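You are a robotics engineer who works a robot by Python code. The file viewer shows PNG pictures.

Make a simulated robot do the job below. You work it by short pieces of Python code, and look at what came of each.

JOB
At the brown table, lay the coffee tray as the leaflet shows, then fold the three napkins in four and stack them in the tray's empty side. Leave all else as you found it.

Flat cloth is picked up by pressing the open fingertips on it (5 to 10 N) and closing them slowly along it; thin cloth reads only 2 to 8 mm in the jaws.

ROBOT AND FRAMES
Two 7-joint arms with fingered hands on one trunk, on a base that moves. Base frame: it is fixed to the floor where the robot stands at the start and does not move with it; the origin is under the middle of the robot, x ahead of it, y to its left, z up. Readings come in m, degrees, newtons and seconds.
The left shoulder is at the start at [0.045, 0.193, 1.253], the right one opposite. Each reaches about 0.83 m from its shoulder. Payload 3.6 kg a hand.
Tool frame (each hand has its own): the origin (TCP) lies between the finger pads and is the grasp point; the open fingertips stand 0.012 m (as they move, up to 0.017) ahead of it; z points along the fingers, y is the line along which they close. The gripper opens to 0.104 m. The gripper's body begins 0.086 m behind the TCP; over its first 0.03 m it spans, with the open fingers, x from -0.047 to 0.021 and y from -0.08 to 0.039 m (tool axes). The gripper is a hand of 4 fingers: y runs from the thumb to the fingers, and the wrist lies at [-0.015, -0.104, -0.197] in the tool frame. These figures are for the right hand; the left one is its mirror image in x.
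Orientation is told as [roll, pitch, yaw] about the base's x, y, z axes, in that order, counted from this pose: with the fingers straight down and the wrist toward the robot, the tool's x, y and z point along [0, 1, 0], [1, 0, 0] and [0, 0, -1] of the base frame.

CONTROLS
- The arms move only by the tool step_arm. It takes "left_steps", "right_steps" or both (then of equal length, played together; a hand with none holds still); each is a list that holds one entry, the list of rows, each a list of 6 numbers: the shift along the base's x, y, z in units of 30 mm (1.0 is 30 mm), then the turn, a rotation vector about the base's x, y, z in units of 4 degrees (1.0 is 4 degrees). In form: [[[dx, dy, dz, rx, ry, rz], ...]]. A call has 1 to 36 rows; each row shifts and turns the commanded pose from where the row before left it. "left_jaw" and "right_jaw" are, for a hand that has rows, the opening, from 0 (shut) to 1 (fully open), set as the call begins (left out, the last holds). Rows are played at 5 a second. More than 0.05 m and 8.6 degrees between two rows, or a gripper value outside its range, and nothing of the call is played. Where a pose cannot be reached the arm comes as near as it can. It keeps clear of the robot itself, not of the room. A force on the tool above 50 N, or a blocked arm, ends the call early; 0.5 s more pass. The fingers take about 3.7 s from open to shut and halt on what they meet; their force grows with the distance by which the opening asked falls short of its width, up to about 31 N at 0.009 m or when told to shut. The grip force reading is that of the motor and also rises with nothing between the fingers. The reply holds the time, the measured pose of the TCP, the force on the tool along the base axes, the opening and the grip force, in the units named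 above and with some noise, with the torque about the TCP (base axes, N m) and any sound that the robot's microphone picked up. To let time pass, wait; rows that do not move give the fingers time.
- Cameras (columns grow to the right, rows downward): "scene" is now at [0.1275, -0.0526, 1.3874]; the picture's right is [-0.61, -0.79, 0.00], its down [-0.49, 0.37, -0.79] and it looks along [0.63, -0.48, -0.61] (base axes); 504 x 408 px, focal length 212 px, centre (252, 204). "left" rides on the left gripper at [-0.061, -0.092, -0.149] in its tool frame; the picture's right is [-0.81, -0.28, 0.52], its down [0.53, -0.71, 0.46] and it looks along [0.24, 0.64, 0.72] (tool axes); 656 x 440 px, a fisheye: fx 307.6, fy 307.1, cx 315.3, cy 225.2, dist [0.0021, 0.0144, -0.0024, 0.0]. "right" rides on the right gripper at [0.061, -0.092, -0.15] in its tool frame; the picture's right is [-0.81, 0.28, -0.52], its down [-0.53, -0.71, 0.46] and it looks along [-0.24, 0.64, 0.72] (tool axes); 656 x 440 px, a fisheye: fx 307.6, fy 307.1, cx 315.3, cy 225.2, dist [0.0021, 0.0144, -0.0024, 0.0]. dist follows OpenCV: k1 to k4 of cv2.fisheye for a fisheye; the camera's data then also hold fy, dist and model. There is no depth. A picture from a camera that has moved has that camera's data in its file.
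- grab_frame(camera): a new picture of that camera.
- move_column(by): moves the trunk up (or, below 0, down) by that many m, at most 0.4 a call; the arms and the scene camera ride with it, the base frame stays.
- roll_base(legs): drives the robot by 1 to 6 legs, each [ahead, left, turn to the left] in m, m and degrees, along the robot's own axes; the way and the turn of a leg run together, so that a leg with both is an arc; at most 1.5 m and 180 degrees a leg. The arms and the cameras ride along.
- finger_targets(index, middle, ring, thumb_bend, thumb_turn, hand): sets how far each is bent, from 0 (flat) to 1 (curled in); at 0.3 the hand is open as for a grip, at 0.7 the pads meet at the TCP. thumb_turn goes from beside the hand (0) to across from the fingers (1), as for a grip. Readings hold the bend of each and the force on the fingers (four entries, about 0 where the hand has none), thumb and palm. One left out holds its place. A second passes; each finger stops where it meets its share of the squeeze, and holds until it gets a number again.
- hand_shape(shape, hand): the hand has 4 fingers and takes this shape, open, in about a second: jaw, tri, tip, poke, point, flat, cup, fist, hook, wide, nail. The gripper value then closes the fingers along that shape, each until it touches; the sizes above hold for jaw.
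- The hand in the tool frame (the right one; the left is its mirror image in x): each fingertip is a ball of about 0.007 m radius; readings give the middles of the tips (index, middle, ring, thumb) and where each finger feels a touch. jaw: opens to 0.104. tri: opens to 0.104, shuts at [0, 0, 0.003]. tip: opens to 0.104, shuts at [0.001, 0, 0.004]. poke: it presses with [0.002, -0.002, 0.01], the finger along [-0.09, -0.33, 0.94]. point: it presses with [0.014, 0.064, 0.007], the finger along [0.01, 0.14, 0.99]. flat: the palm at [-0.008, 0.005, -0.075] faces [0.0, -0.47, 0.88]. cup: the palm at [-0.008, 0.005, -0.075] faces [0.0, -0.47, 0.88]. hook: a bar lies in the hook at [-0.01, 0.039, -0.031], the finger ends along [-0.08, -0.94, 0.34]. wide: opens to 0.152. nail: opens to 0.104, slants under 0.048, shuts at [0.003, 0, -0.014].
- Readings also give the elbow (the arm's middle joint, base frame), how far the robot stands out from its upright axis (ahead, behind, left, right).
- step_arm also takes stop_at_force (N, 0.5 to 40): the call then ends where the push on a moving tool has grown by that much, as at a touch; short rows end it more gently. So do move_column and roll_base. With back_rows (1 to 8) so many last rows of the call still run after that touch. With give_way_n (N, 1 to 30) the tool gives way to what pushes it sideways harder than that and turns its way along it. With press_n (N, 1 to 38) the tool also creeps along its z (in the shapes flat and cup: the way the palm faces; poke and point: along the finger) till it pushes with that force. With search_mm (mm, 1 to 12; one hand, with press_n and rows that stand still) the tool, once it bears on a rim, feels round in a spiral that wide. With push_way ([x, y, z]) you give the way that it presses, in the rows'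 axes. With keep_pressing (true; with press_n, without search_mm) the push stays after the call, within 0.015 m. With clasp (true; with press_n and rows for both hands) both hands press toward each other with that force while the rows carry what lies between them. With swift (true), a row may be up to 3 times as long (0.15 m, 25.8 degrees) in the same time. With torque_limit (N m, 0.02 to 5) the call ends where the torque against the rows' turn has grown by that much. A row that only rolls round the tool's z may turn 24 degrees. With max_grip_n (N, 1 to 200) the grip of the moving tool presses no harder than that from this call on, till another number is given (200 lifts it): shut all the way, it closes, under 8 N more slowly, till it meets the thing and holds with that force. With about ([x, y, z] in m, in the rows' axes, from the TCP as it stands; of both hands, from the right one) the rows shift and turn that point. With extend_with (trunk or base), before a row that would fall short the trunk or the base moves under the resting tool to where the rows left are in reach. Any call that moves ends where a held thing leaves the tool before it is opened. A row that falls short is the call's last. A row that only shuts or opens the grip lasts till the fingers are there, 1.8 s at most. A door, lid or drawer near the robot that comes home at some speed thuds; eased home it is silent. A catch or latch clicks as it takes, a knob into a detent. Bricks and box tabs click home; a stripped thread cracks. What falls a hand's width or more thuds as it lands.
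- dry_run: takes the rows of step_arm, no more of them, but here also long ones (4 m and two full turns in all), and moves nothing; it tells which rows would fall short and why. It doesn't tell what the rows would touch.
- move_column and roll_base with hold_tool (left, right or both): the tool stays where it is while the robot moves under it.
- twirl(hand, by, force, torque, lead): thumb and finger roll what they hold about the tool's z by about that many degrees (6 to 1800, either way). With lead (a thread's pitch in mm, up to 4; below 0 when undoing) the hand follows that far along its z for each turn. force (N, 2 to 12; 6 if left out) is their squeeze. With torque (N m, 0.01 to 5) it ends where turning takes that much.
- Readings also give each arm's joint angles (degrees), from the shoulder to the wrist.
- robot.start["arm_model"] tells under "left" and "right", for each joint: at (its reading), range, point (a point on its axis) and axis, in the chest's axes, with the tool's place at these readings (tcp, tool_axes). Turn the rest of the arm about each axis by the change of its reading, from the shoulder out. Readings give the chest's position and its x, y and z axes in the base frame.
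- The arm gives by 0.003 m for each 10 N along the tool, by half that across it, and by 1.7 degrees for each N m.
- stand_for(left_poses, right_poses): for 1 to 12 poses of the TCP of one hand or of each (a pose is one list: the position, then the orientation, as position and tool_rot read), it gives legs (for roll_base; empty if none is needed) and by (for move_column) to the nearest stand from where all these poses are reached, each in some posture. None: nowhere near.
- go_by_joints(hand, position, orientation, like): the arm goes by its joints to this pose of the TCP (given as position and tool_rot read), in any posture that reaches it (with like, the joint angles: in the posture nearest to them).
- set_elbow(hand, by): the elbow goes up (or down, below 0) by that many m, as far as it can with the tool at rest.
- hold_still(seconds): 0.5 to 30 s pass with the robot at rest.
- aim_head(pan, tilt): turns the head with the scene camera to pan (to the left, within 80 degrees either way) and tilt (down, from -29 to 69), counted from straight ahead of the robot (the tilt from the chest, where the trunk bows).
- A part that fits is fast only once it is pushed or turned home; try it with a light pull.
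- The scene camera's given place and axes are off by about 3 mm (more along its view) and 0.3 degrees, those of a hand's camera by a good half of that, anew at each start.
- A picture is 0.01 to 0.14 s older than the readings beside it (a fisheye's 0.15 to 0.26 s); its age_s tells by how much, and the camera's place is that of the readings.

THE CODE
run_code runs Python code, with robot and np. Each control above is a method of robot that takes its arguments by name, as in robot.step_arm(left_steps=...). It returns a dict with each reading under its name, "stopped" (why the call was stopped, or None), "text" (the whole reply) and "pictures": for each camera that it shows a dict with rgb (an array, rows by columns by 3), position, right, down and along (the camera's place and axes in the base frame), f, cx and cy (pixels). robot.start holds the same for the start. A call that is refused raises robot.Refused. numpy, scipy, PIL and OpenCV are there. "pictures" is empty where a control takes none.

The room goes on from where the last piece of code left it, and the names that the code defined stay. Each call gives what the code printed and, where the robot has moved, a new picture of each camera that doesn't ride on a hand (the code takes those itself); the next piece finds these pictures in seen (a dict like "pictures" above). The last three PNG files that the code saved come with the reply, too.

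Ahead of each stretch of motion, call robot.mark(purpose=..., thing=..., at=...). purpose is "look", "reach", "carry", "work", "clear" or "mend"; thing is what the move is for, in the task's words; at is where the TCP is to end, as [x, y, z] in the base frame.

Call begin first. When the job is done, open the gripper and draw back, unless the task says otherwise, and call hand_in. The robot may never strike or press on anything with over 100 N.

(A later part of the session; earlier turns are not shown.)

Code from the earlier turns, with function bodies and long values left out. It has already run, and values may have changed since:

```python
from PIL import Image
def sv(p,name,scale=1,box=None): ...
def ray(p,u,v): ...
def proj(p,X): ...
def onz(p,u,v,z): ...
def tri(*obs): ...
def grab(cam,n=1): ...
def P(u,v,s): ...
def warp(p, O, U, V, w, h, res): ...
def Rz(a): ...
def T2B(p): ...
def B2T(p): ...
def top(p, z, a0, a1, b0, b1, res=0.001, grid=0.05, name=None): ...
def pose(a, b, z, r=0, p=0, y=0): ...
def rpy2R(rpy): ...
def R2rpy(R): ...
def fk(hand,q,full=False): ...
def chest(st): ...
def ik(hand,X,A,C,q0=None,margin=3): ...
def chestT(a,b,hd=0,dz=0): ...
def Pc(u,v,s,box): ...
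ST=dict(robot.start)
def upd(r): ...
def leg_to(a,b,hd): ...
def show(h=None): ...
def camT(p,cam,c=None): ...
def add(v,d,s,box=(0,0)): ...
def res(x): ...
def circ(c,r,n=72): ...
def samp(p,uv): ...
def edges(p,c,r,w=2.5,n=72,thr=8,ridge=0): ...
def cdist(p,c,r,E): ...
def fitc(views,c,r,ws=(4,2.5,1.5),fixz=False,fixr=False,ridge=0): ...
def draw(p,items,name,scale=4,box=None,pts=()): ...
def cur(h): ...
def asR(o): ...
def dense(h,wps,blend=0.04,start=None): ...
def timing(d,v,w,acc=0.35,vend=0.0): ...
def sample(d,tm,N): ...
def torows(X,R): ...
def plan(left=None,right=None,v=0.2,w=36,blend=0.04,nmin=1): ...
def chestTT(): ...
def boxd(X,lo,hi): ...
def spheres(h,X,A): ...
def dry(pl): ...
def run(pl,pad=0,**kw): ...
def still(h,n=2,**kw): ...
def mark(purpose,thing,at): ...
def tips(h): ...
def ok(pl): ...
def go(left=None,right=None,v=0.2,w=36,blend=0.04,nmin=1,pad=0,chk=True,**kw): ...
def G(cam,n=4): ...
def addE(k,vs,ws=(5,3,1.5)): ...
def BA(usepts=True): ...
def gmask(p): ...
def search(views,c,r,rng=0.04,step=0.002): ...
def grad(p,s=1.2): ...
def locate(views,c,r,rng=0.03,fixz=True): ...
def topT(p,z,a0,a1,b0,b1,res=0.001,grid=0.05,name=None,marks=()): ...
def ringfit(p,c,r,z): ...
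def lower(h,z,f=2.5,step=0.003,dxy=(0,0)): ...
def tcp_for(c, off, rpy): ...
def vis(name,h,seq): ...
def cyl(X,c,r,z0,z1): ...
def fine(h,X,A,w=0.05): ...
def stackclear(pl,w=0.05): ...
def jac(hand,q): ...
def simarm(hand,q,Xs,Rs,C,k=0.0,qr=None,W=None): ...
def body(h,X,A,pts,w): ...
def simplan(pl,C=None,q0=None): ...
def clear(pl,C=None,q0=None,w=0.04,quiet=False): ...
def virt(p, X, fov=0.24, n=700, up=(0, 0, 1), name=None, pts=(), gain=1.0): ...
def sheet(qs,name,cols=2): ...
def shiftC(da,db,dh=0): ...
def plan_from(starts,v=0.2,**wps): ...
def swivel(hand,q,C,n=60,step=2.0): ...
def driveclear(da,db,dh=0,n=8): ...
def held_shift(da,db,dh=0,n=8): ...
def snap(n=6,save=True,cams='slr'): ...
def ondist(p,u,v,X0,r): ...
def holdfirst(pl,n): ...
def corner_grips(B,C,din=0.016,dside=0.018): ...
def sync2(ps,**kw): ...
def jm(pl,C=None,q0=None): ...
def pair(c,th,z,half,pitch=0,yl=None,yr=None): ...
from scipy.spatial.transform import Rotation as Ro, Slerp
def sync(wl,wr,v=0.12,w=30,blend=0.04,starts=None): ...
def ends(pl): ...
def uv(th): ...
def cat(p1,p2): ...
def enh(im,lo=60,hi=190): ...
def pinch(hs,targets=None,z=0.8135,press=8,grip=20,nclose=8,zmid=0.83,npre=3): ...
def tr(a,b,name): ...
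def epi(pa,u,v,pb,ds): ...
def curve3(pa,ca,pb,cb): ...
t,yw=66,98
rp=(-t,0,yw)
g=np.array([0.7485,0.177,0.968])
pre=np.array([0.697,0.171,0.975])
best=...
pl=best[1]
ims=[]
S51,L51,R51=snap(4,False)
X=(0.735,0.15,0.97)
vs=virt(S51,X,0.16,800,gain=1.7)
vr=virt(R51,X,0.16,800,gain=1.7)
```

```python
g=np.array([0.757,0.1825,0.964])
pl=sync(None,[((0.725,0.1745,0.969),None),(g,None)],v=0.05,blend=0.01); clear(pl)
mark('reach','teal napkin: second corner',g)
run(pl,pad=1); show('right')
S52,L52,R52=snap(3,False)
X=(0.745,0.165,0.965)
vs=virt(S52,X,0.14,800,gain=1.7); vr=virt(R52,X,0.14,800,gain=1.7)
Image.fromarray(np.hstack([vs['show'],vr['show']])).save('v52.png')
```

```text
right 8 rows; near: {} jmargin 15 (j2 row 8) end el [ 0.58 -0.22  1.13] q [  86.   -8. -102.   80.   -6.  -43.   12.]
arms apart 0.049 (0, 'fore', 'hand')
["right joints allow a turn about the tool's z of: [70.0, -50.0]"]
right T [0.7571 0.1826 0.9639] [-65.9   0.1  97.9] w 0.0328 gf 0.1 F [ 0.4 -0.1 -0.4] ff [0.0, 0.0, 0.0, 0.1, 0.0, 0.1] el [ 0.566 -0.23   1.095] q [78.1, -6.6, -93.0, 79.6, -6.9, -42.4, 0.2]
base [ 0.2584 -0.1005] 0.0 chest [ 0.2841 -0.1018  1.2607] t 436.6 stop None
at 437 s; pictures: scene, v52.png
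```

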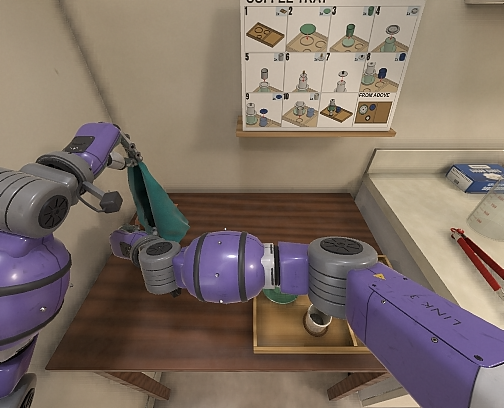

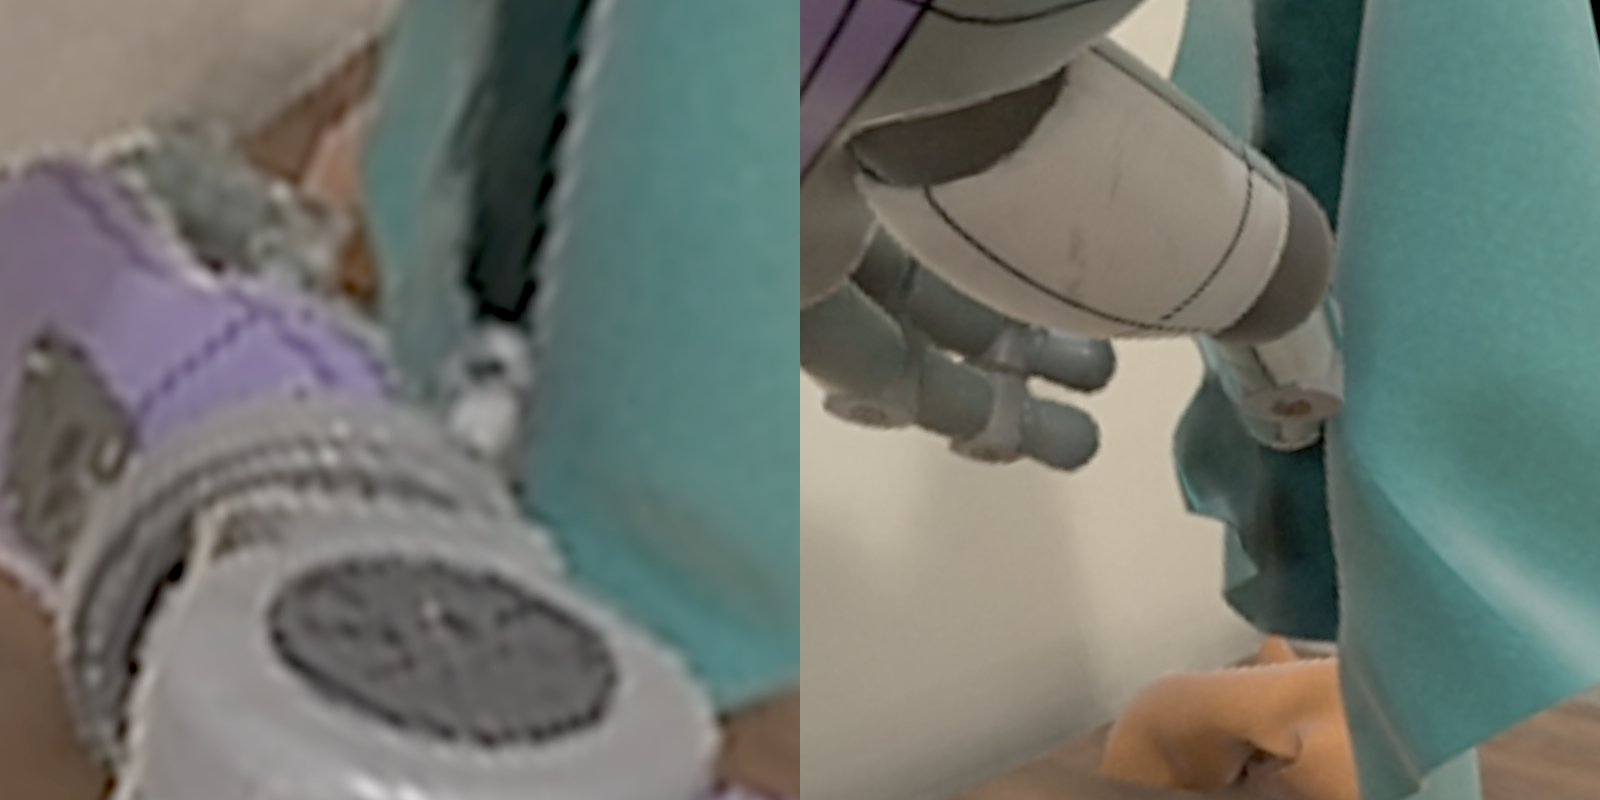

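```python
hem=curve3(vr,[(385,10),(372,70),(400,345),(402,375),(377,430),(392,512)],vs,[(400,0),(372,100),(365,170),(380,260),(385,340),(395,400),(400,470)])
print(tips('right').round(4))
for t_ in tips('right'): print(np.round(proj(vr,t_)),np.round(proj(vs,t_)))
print(np.round(proj(vr,cur('right')[0])),np.round(proj(vs,cur('right')[0])))
```

```text
(385, 10) [386.  49.] [0.7506 0.1722 1.0356] [0.0, 0.0]
(372, 70) [372. 100.] [0.7494 0.1742 1.0249] [0.0, 0.0]
(400, 345) [396. 414.] [0.7341 0.1575 0.9743] [0.0, 0.0]
(402, 375) [398. 437.] [0.7339 0.1569 0.9695] [0.0, 0.0]
(377, 430) [394.  21.] [0.8439 0.2425 0.9516] [0.0, 0.0]
(392, 512) [396. 414.] [0.7604 0.1777 0.9423] [0.0, 0.0]
[[0.7538 0.2046 0.9536]
 [0.7608 0.206  0.9702]
 [0.7181 0.17   1.0091]
 [0.7625 0.1597 0.9627]]
[267. 450.] [258. 328.]
[284. 370.] [274. 237.]
[273. 116.] [275. 282.]
[477. 410.] [484. 368.]
[362. 402.] [363. 326.]
at 437 s; pictures: none, as the robot has not moved
```

```python
pl=sync(None,[((0.7635,0.1835,0.962),None)],v=0.012,blend=0.001)
mark('reach','teal napkin: second corner',(0.7635,0.1835,0.962))
run(pl,pad=4,right_jaw=0,max_grip_n=18); show('right')
S53,L53,R53=snap(3,False)
X=(0.755,0.175,0.965)
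vs=virt(S53,X,0.14,800,gain=1.7); vr=virt(R53,X,0.14,800,gain=1.7)
Image.fromarray(np.hstack([vs['show'],vr['show']])).save('v53.png')
```

```text
['left_mean force: [0.34, -0.1, -0.35]', 'right_mean force: [0.22, -0.29, -0.31]', "right joints allow a turn about the tool's z of: [60.0, -50.0]"]
right T [0.763  0.1833 0.9617] [-66.    0.1  97.9] w 0.0 gf 18.0 F [ 0.5 -0.1 -0.4] ff [0.0, 0.1, 0.0, 0.0, 0.0, 0.1] el [ 0.565 -0.228  1.096] q [78.1, -6.9, -92.9, 77.9, -7.0, -41.1, 0.3]
base [ 0.2584 -0.1005] 0.0 chest [ 0.2841 -0.1018  1.2608] t 441.0 stop None
at 442 s; pictures: scene, v53.png
```

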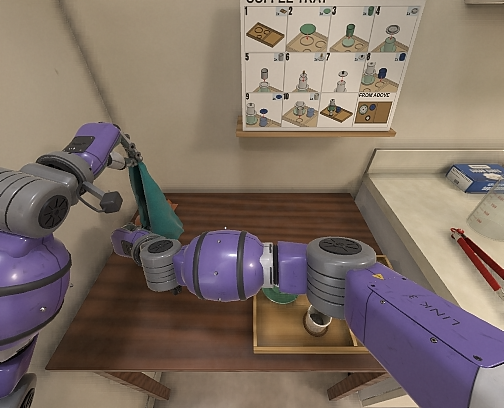

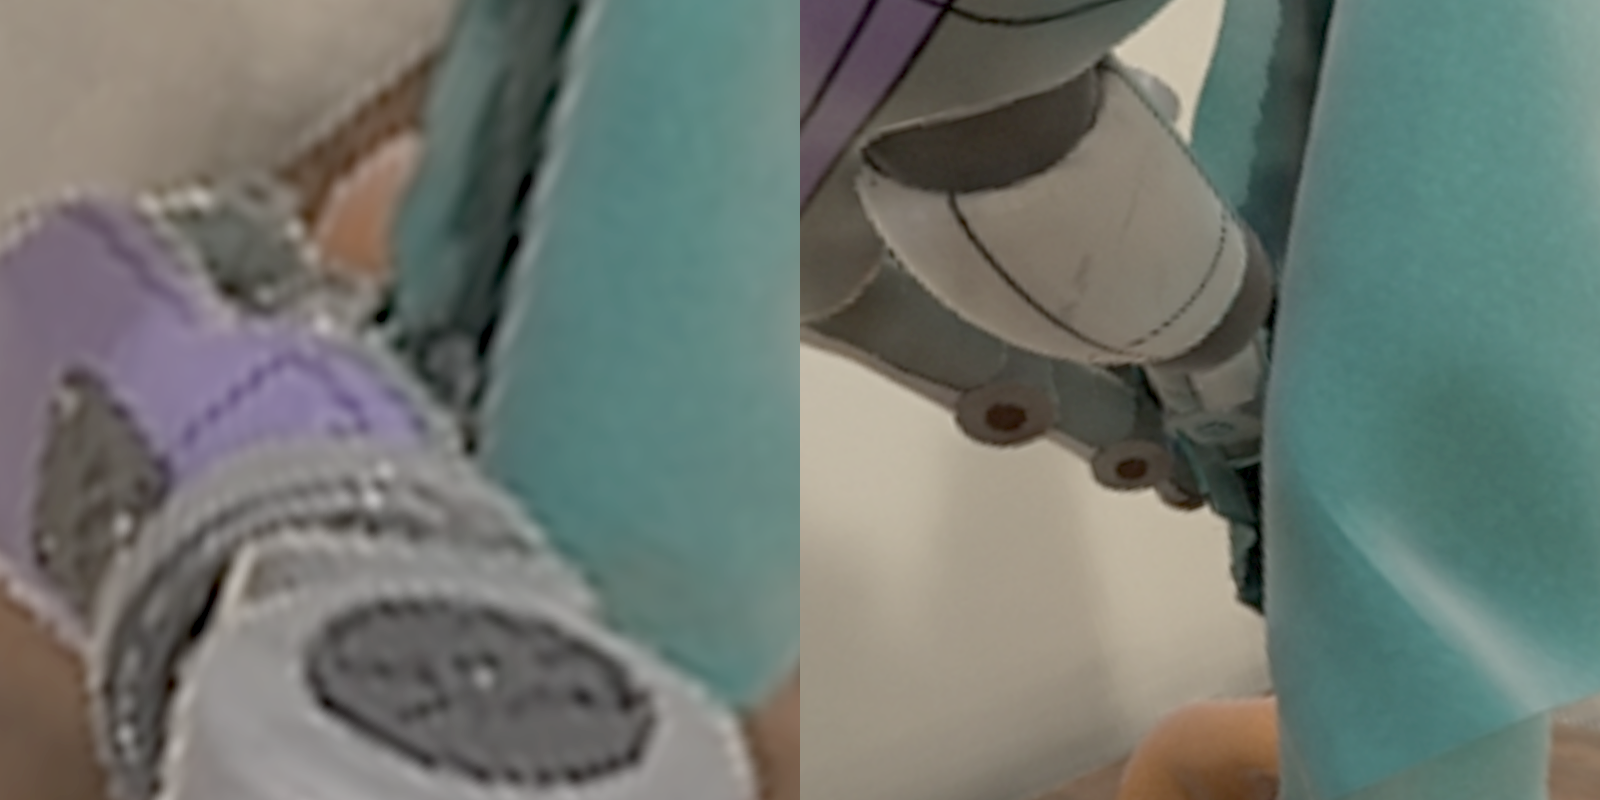

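```python
D0=cur('left')[0]; 
def stretchplan(yend,tend,Dend=(0.80,0.215,1.10)):
    rel=np.array([(-0.07,-0.025,-0.18),(-0.07,-0.115,-0.138),(-0.035,-0.178,-0.065),(-0.005,-0.197,0.0)])
    fr=[0.15,0.45,0.8,1.0]; wl=[];wr=[]
    for f,r in zip(fr,rel):
        Dp=D0+(np.array(Dend)-D0)*f
        wl.append((Dp,(0,-45,8*f))); wr.append((Dp+r,(-66+(66-tend)*f,0,98+(yend-98)*f)))
    return sync(wl,wr,v=0.09,w=35)
for ye,te in [(90,30),(75,30),(100,30),(60,20)]:
    pl=stretchplan(ye,te); print(ye,te); clear(pl); d=np.linalg.norm(pl['left'][0]-pl['right'][0],axis=1); print(d.max().round(3),d.min().round(3),jm(pl),ok(pl))
```

```text
90 30
left 17 rows; near: {} jmargin 9 (j4 row 0) end el [0.36 0.24 0.99] q [ 26.  28.   8. 128.   9. -55.  21.]
right 17 rows; near: {} jmargin 16 (j2 row 0) end el [ 0.61 -0.35  1.24] q [105.  16. -80.  93.  69. -55. -21.]
arms apart 0.049 (10, 'hand', 'hand')
0.203 0.186 {'left': 9.0, 'right': 16.0} True
75 30
left 17 rows; near: {} jmargin 9 (j4 row 0) end el [0.36 0.24 0.99] q [ 26.  28.   8. 128.   9. -55.  21.]
right 17 rows; near: {} jmargin 16 (j2 row 0) end el [ 0.61 -0.33  1.2 ] q [ 96.  11. -70.  95.  50. -71.  -5.]
arms apart 0.043 (10, 'hand', 'hand')
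0.203 0.186 {'left': 9.0, 'right': 16.0} True
100 30
left 17 rows; near: {} jmargin 9 (j4 row 0) end el [0.36 0.24 0.99] q [ 26.  28.   8. 128.   9. -55.  21.]
right 17 rows; near: {} jmargin 16 (j2 row 0) end el [ 0.61 -0.36  1.26] q [111.  18. -88.  89.  87. -47. -37.]
0.203 0.186 {'left': 9.0, 'right': 16.0} True
60 20
left 17 rows; near: {} jmargin 9 (j4 row 0) end el [0.36 0.24 0.99] q [ 26.  28.   8. 128.   9. -55.  21.]
right 17 rows; near: {} jmargin 16 (j2 row 0) end el [ 0.61 -0.3   1.18] q [ 92.   5. -62.  90.  45. -82.   5.]
arms apart 0.033 (7, 'hand', 'hand')
0.203 0.186 {'left': 9.0, 'right': 16.0} True
at 442 s; pictures: scene
```

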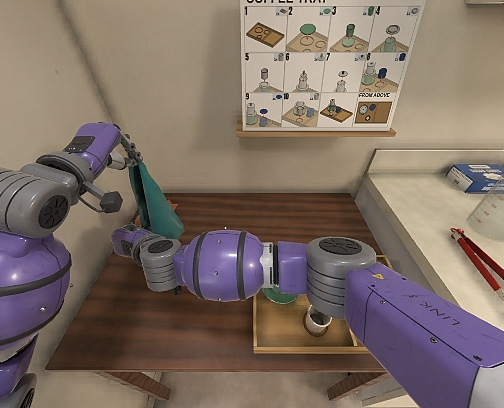

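```python
pl=stretchplan(90,30)
mark('work','teal napkin: spread between two corners',(0.795,0.018,1.10))
run(pl,pad=4); show('left'); show('right')
S54,L54,R54=snap(3,True)
```

```text
['left_mean force: [-1.48, -5.0, 0.59]', 'right_mean force: [1.91, 4.7, -0.91]', "left joints allow a turn about the tool's z of: [270.0, -90.0]", "right joints allow a turn about the tool's z of: [120.0, -100.0]"]
left T [0.7999 0.2135 1.0999] [ -0.3 -44.9   8.1] w 0.0 gf 14.7 F [ 0.3 -5.4  0.7] ff [0.1, 0.1, 0.0, 0.0, 0.0, 0.0] el [0.363 0.242 0.987] q [25.5, 28.2, 8.0, 127.8, 9.3, -55.1, 20.8]
base [ 0.2584 -0.1005] 0.0 chest [ 0.2836 -0.1017  1.2617] t 446.1 stop None
right T [0.7949 0.0199 1.1007] [-29.8  -0.2  90.4] w 0.0 gf 17.7 F [ 0.1  5.3 -1. ] ff [0.0, 0.0, 0.0, 0.1, 0.0, 0.0] el [ 0.61  -0.353  1.234] q [103.9, 16.1, -79.4, 92.0, 69.8, -55.5, -21.7]
base [ 0.2584 -0.1005] 0.0 chest [ 0.2836 -0.1017  1.2617] t 446.1 stop None
at 447 s; pictures: scene, s.png, l.png, r.png
```

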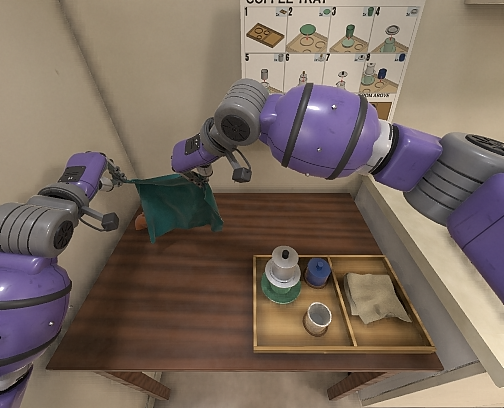

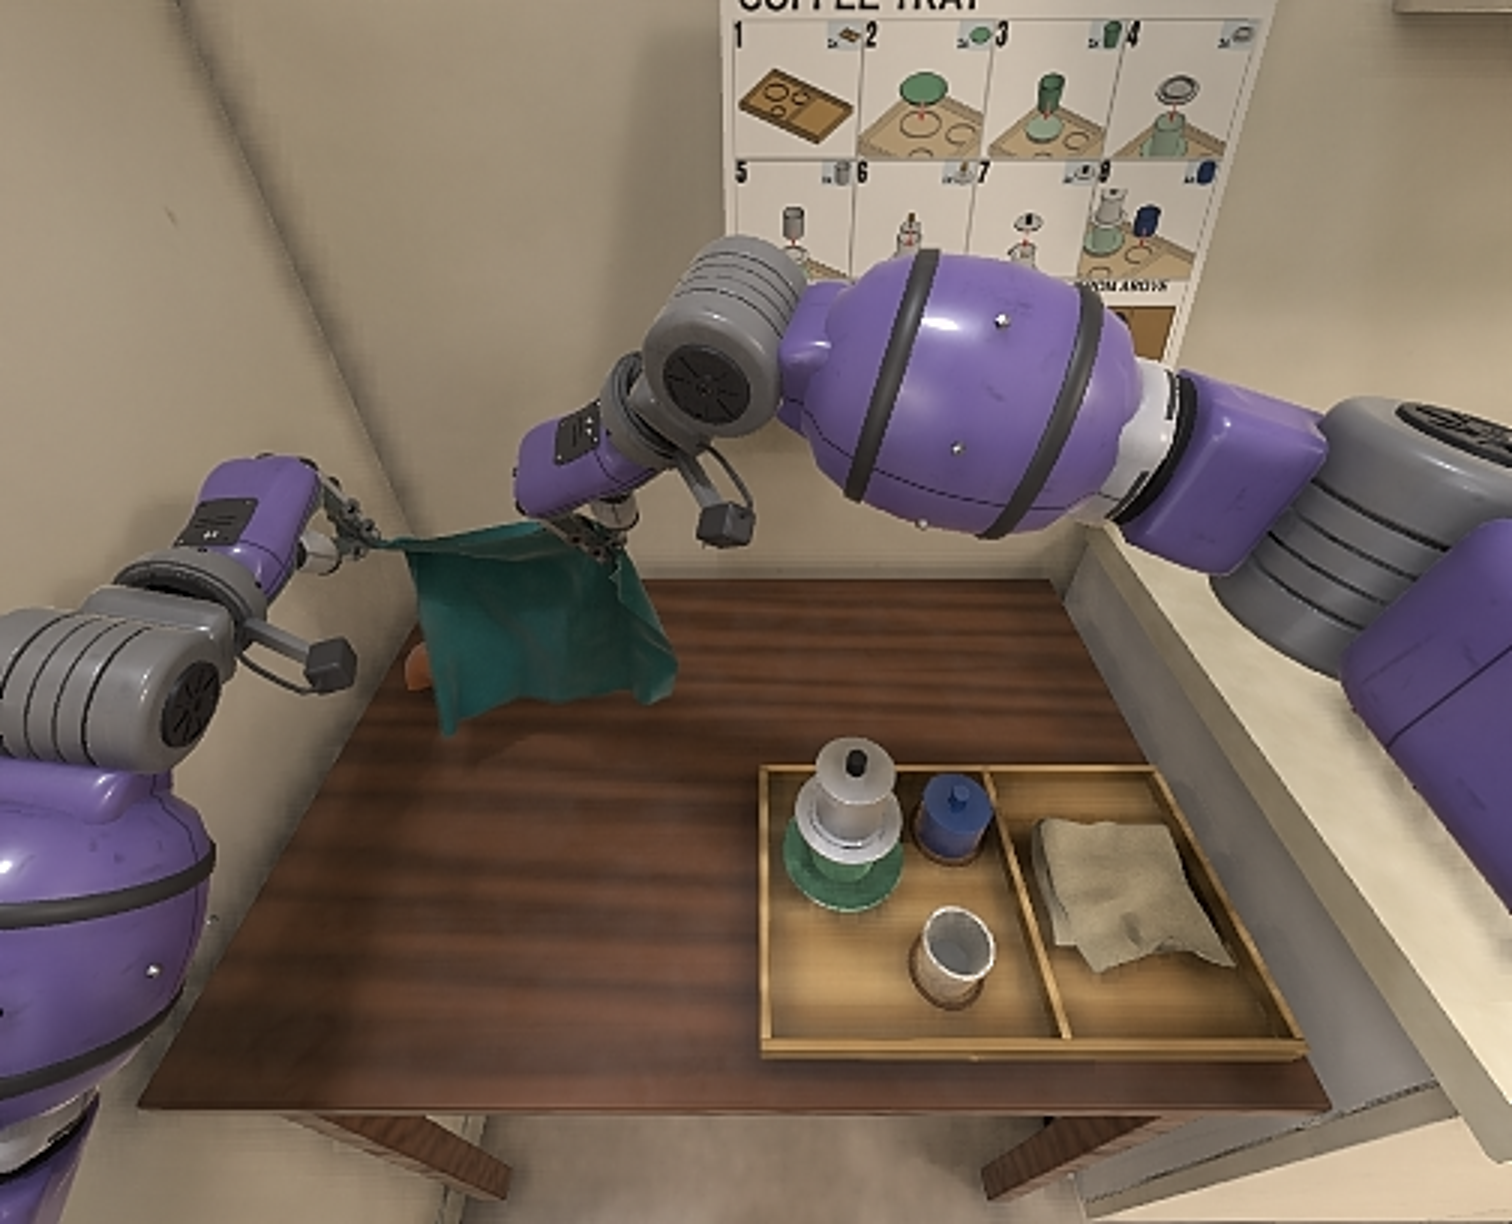

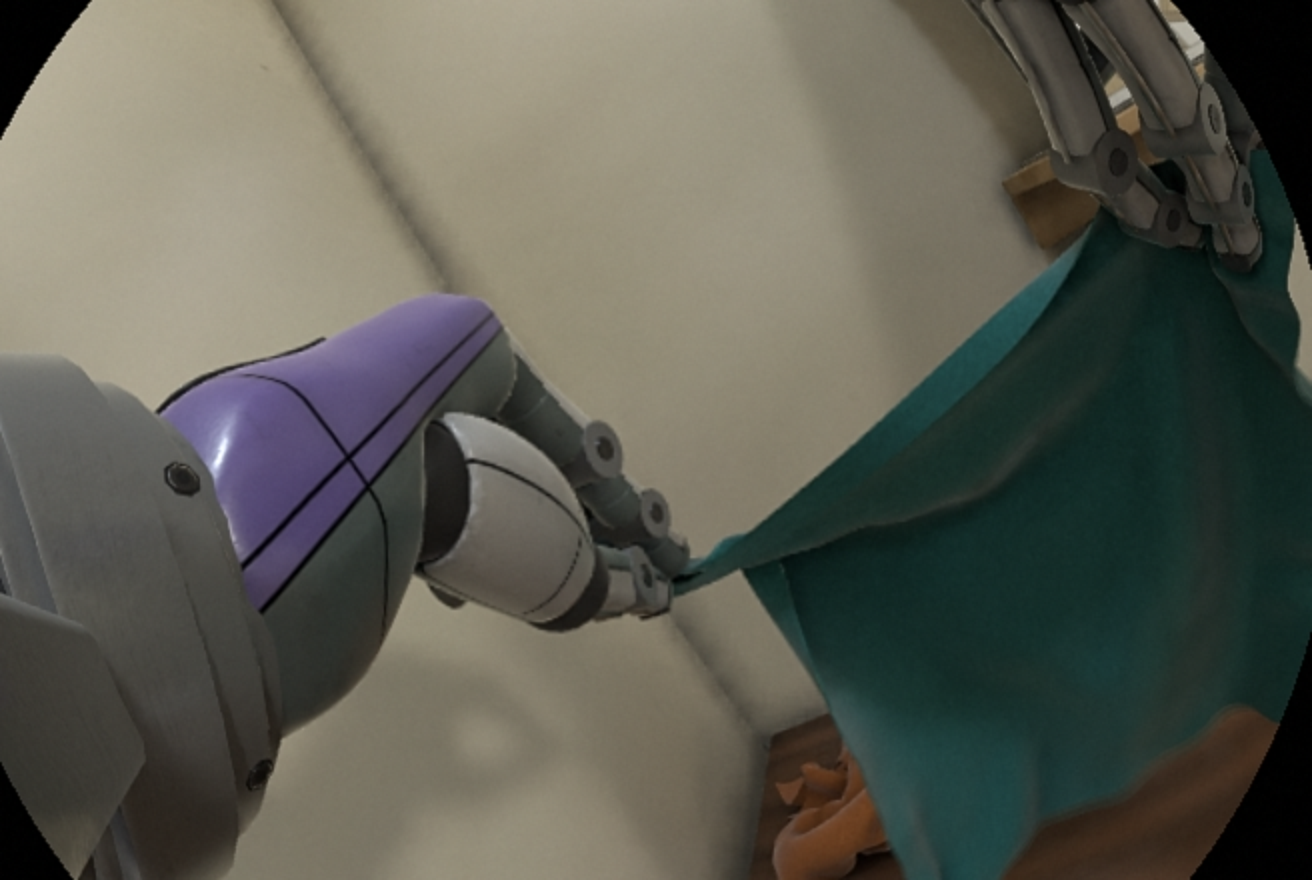

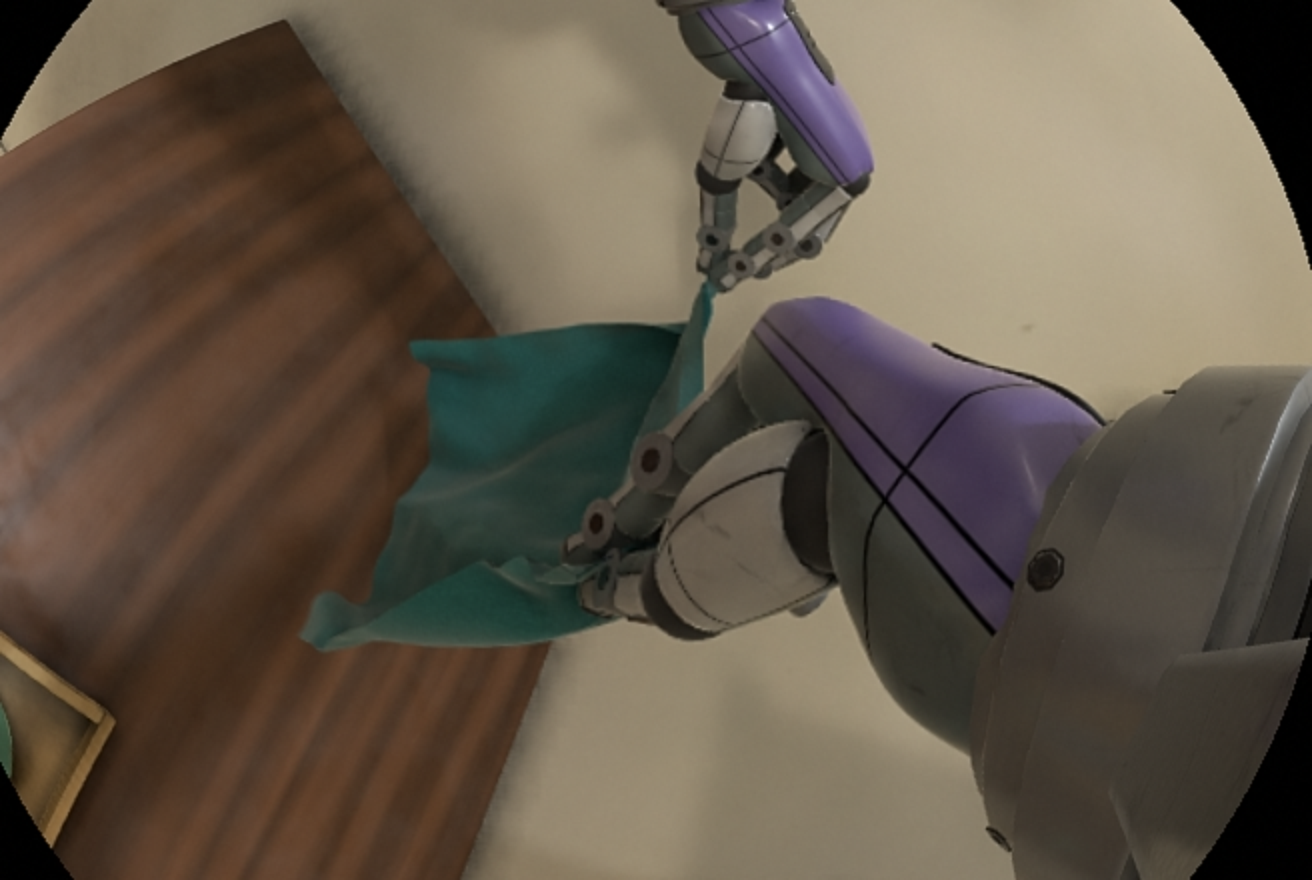

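```python
def layplan(ye):
    A_=[0.815,0.775,0.70,0.63,0.578]; Z=[1.035,0.975,0.90,0.85,0.828]; f=[0.3,0.55,0.8,1,1]; pit=[-38,-30,-15,-5,0]
    wl=[((a,0.215,z),(0,p,8)) for a,z,p in zip(A_,Z,pit)]
    wr=[((a,0.022,z),(-30+30*x,0,90+(ye-90)*x)) for a,z,x in zip(A_,Z,f)]
    return sync(wl,wr,v=0.11,w=35)
for ye in (120,135,150):
    pl=layplan(ye); print(ye); clear(pl); print(jm(pl),ok(pl))
```

```text
120
left 20 rows; near: {} jmargin 15 (j4 row 20) end el [0.19 0.25 1.01] q [-13.  29.  12. 129.  20. -63.  20.]
right 20 rows; near: {} jmargin 33 (j2 row 16) end el [ 0.56 -0.33  1.09] q [ 76.  12. -92.  88.  87. -55. -53.]
{'left': 15.0, 'right': 33.0} True
135
left 20 rows; near: {} jmargin 15 (j4 row 20) end el [0.19 0.25 1.01] q [-13.  29.  12. 129.  20. -63.  20.]
right 20 rows; near: {} jmargin 28 (j2 row 16) end el [ 0.57 -0.31  1.09] q [ 77.   8. -91.  80.  95. -64. -71.]
{'left': 15.0, 'right': 28.0} True
150
left 20 rows; near: {} jmargin 15 (j4 row 20) end el [0.19 0.25 1.01] q [-13.  29.  12. 129.  20. -63.  20.]
right 20 rows; near: {} jmargin 22 (j2 row 16) end el [ 0.57 -0.28  1.09] q [ 78.   2. -91.  72.  99. -73. -86.]
{'left': 15.0, 'right': 22.0} True
at 448 s; pictures: scene
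```

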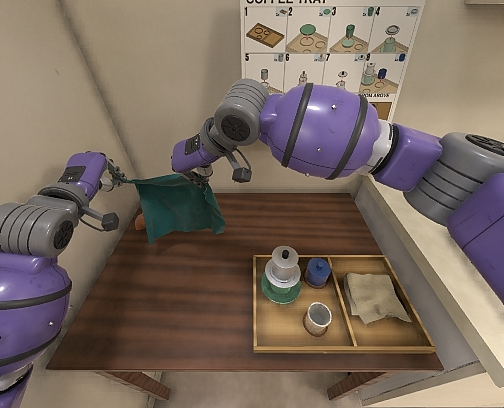

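```python
pl=layplan(135)
mark('work','teal napkin: lay it flat',(0.578,0.022,0.828))
run(pl,pad=1); show('left'); show('right')
S55,L55,R55=snap(3,True)
```

```text
["left joints allow a turn about the tool's z of: [230.0, -60.0]", "right joints allow a turn about the tool's z of: [170.0, -120.0]"]
left T [0.5777 0.2162 0.8278] [0.4 0.  8. ] w 0.0 gf 14.9 F [ 0.3 -0.5  0.1] ff [0.0, 0.0, 0.1, 0.0, 0.1, 0.0] el [0.185 0.246 1.009] q [-12.8, 28.7, 12.4, 129.1, 19.2, -62.9, 19.1]
base [ 0.2584 -0.1005] 0.0 chest [ 0.284  -0.1018  1.2611] t 452.4 stop None
right T [0.5784 0.0202 0.8271] [ -0.3   0.4 134.7] w 0.0 gf 17.9 F [0.3 0.4 0. ] ff [0.1, 0.0, 0.1, 0.0, 0.0, 0.0] el [ 0.568 -0.31   1.088] q [76.9, 8.2, -90.9, 81.1, 93.8, -63.7, -70.1]
base [ 0.2584 -0.1005] 0.0 chest [ 0.284  -0.1018  1.2611] t 452.4 stop None
at 452 s; pictures: scene, s.png, l.png, r.png
```

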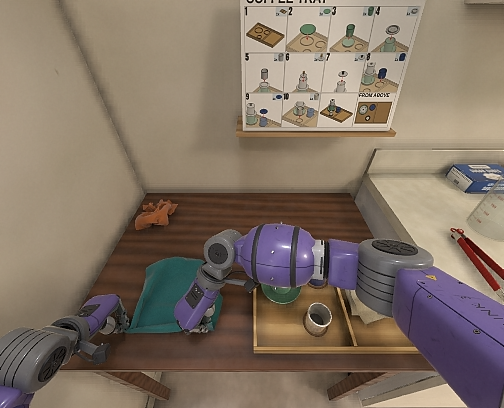

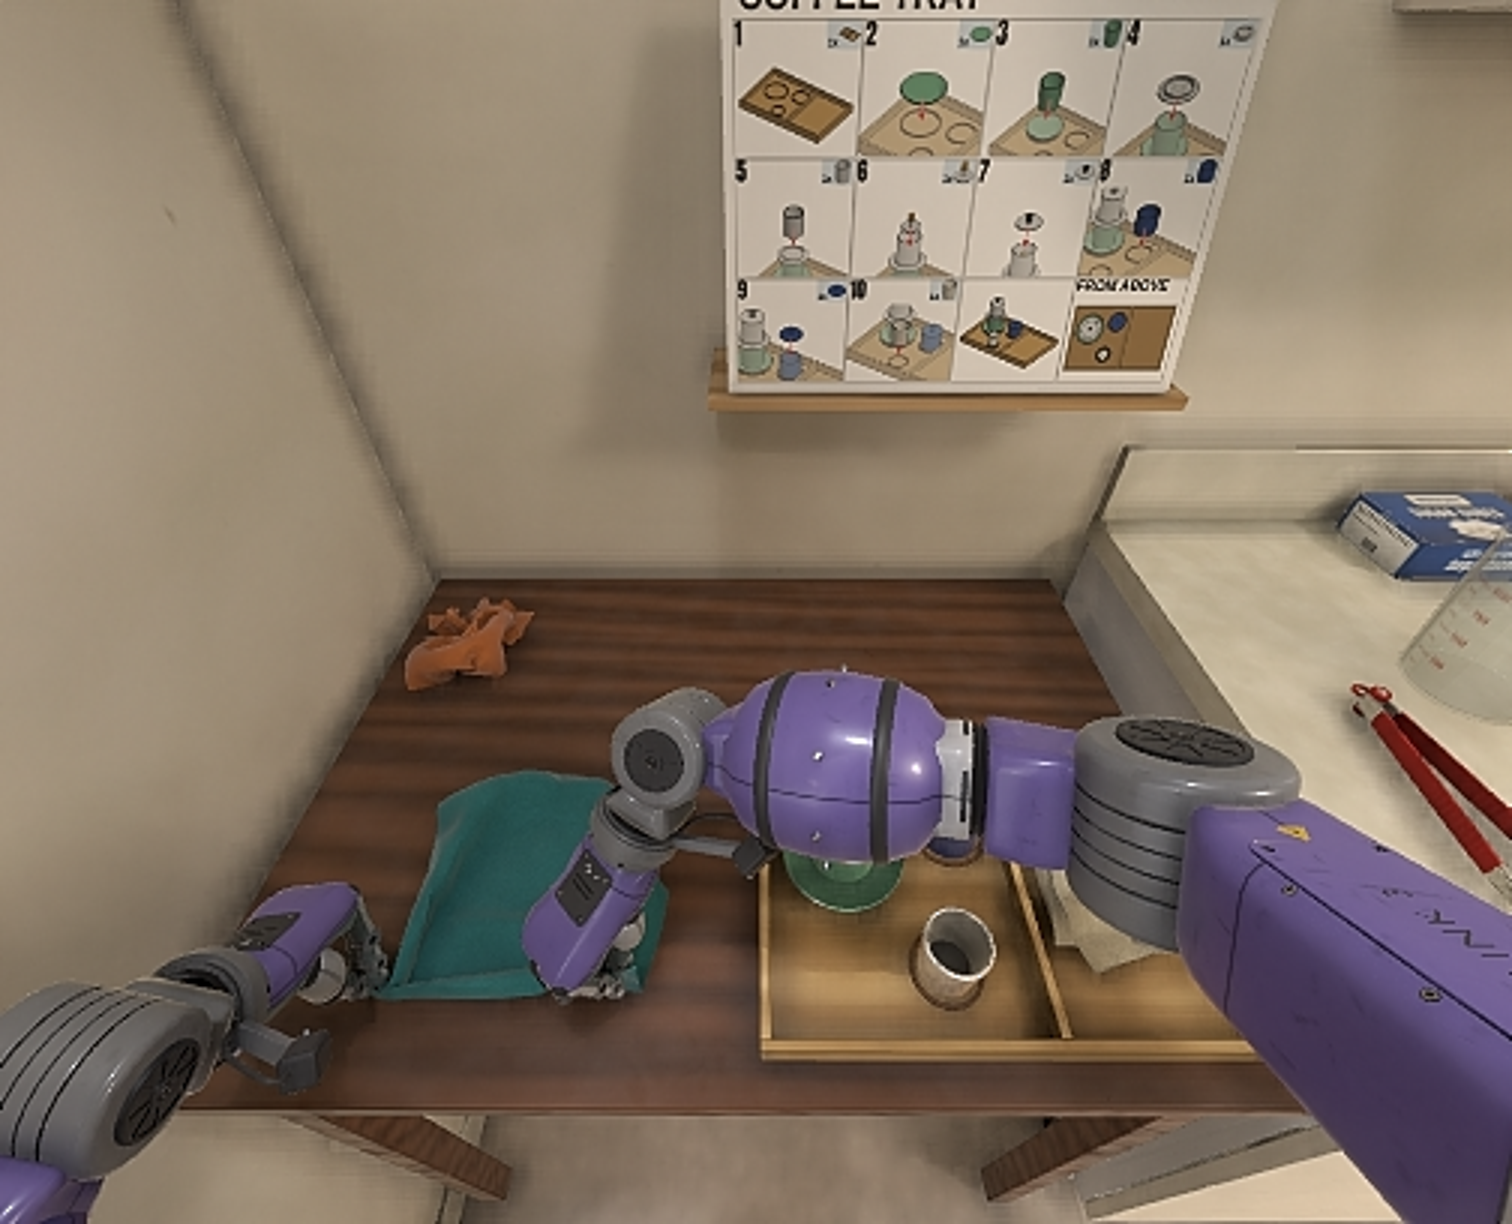

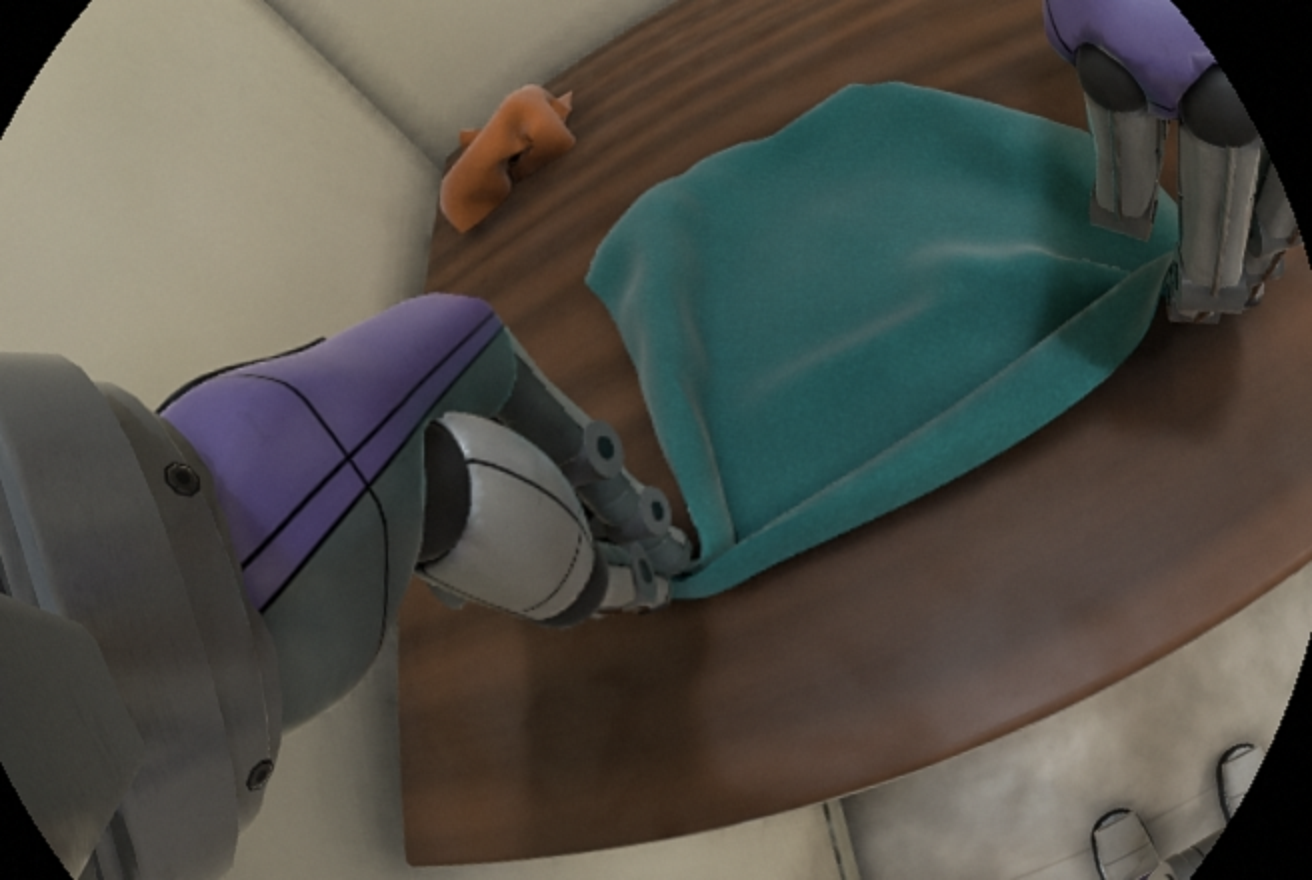

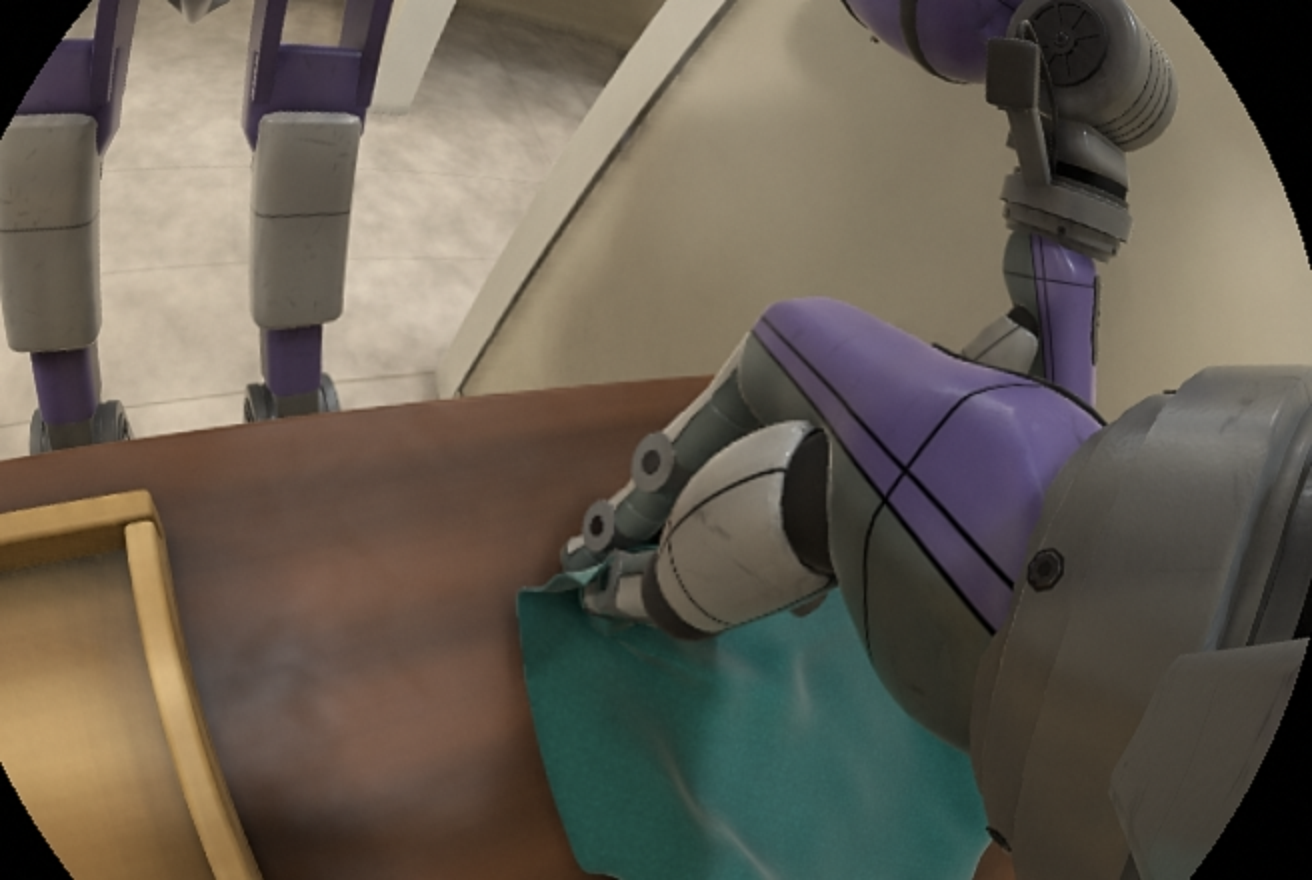

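```python
a=topT(S55,0.805,0.53,0.88,-0.07,0.28,0.0005); b=topT(L55,0.805,0.53,0.88,-0.07,0.28,0.0005)
Image.fromarray(np.hstack([a,b])).save('t55.png')
X=(0.80,0.11,1.0)
vs=virt(S54,X,0.36,800,gain=1.7); vr=virt(R54,X,0.36,800,gain=1.7)
Image.fromarray(np.hstack([vs['show'],vr['show']])).save('v54.png')
```

```text
at 452 s; pictures: t55.png, v54.png
```

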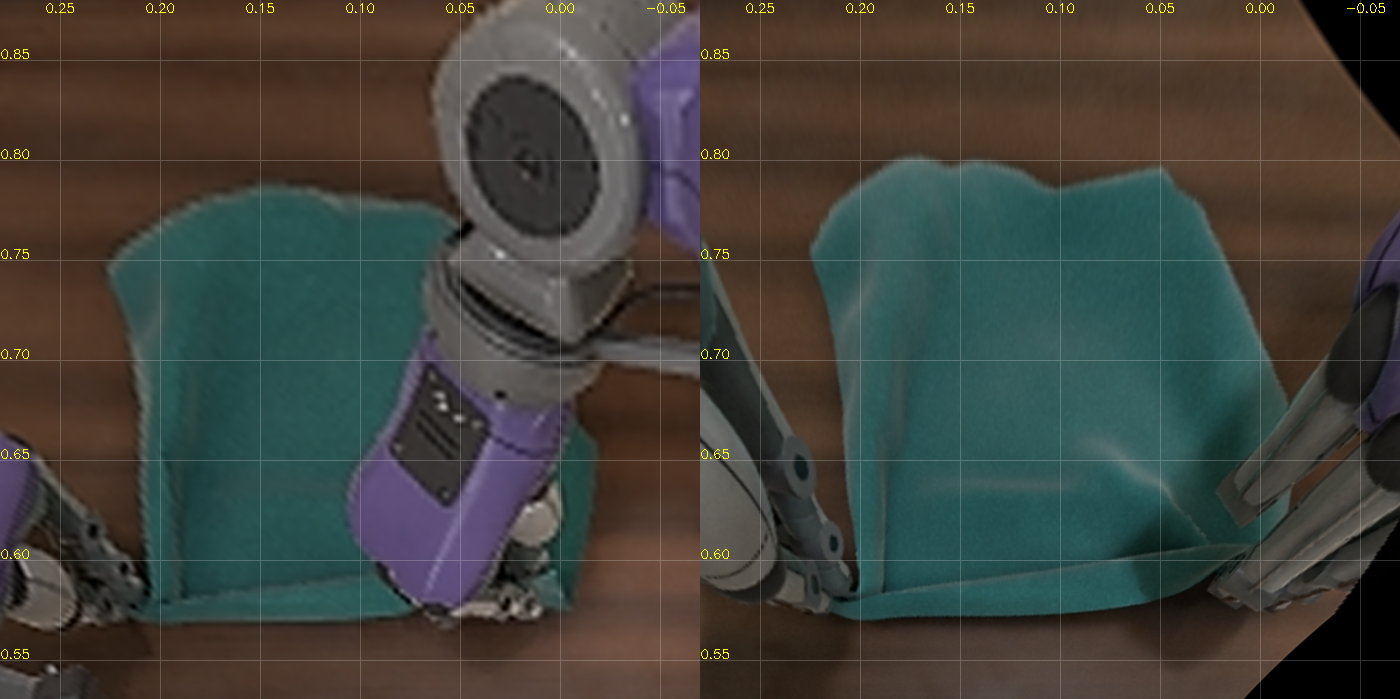

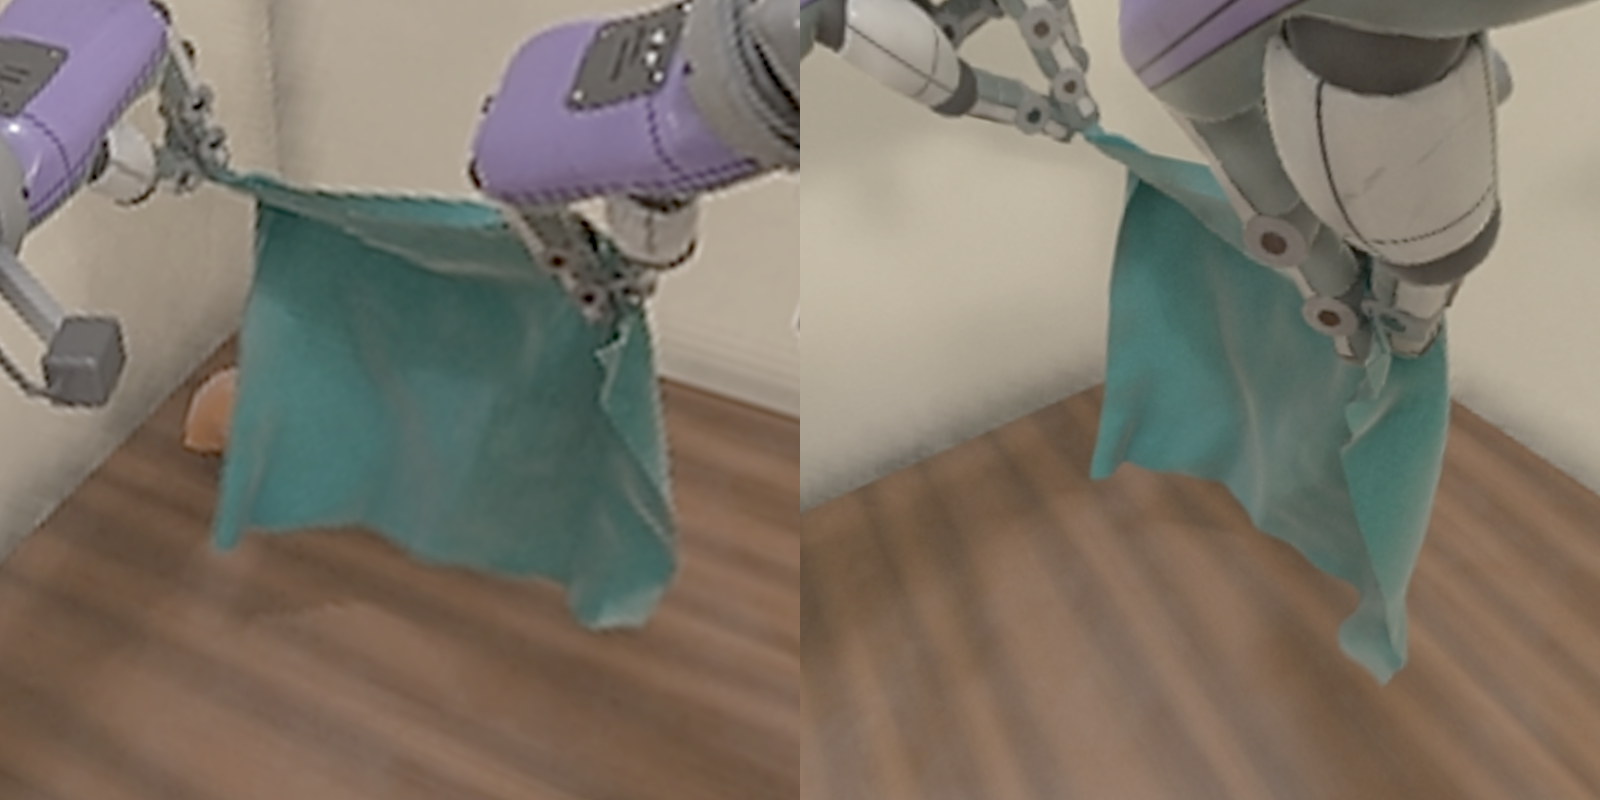

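```python
R0_=np.array(rpy2R((0,0,0)))
def R2rpy_(A): return tuple(Ro.from_matrix(np.array(A)@R0_.T).as_euler('xyz',degrees=True))
print(np.round(R2rpy_(rpy2R((-30,10,90))),1))
def wp_(yaw,pit,ax=0): # yaw, then pitch about the horizontal axis at azimuth 90+ax
    k=np.array([-np.sin(np.radians(ax)),np.cos(np.radians(ax)),0])
    return R2rpy_(Ro.from_rotvec(k*np.radians(pit)).as_matrix()@np.array(rpy2R((0,0,yaw))))
def edge(c,th,z,half):
    n,e=uv(th); c=np.array(c); return (*(c+e*half),z),(*(c-e*half),z)
def relift(ye,pe):
    wl=[];wr=[]
    for a,z,f in [(0.66,0.885,0.3),(0.76,0.98,0.65),(0.845,1.085,1)]:
        l,r=edge((a,0.118),-12*f,z,0.098); wl.append((l,(0,-45*f,8))); wr.append((r,wp_(135+(ye-135)*f,pe*f,-12)))
    return sync(wl,wr,v=0.13,w=35)
for ye,pe in [(150,-35),(160,-40),(145,-30)]:
    pl=relift(ye,pe); print(ye,pe); clear(pl); print(jm(pl),ok(pl))
```

```text
[-30.  10.  90.]
150 -35
left 17 rows; near: {} jmargin 15 (j4 row 1) end el [0.41 0.23 0.99] q [ 35.  26.   2. 113.   7. -49.  19.]
right 17 rows; near: {} jmargin 12 (j2 row 17) end el [ 0.6  -0.2   1.28] q [112. -11. -84.  43.  93. -87. -99.]
arms apart 0.045 (17, 'hand', 'fing')
{'left': 15.0, 'right': 12.0} True
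160 -40
left 17 rows; near: {} jmargin 15 (j4 row 1) end el [0.41 0.23 0.99] q [ 35.  26.   2. 113.   7. -49.  19.]
right 17 rows; near: {} jmargin 9 (j2 row 17) end el [ 0.6  -0.19  1.28] q [ 114.  -14.  -87.   43.   91.  -89. -105.]
arms apart 0.04 (17, 'hand', 'fing')
{'left': 15.0, 'right': 9.0} True
145 -30
left 17 rows; near: {} jmargin 15 (j4 row 1) end el [0.41 0.23 0.99] q [ 35.  26.   2. 113.   7. -49.  19.]
right 17 rows; near: {} jmargin 11 (j2 row 17) end el [ 0.6  -0.2   1.27] q [112. -12. -82.  38.  96. -87. -99.]
{'left': 15.0, 'right': 11.0} True
at 452 s; pictures: scene
```

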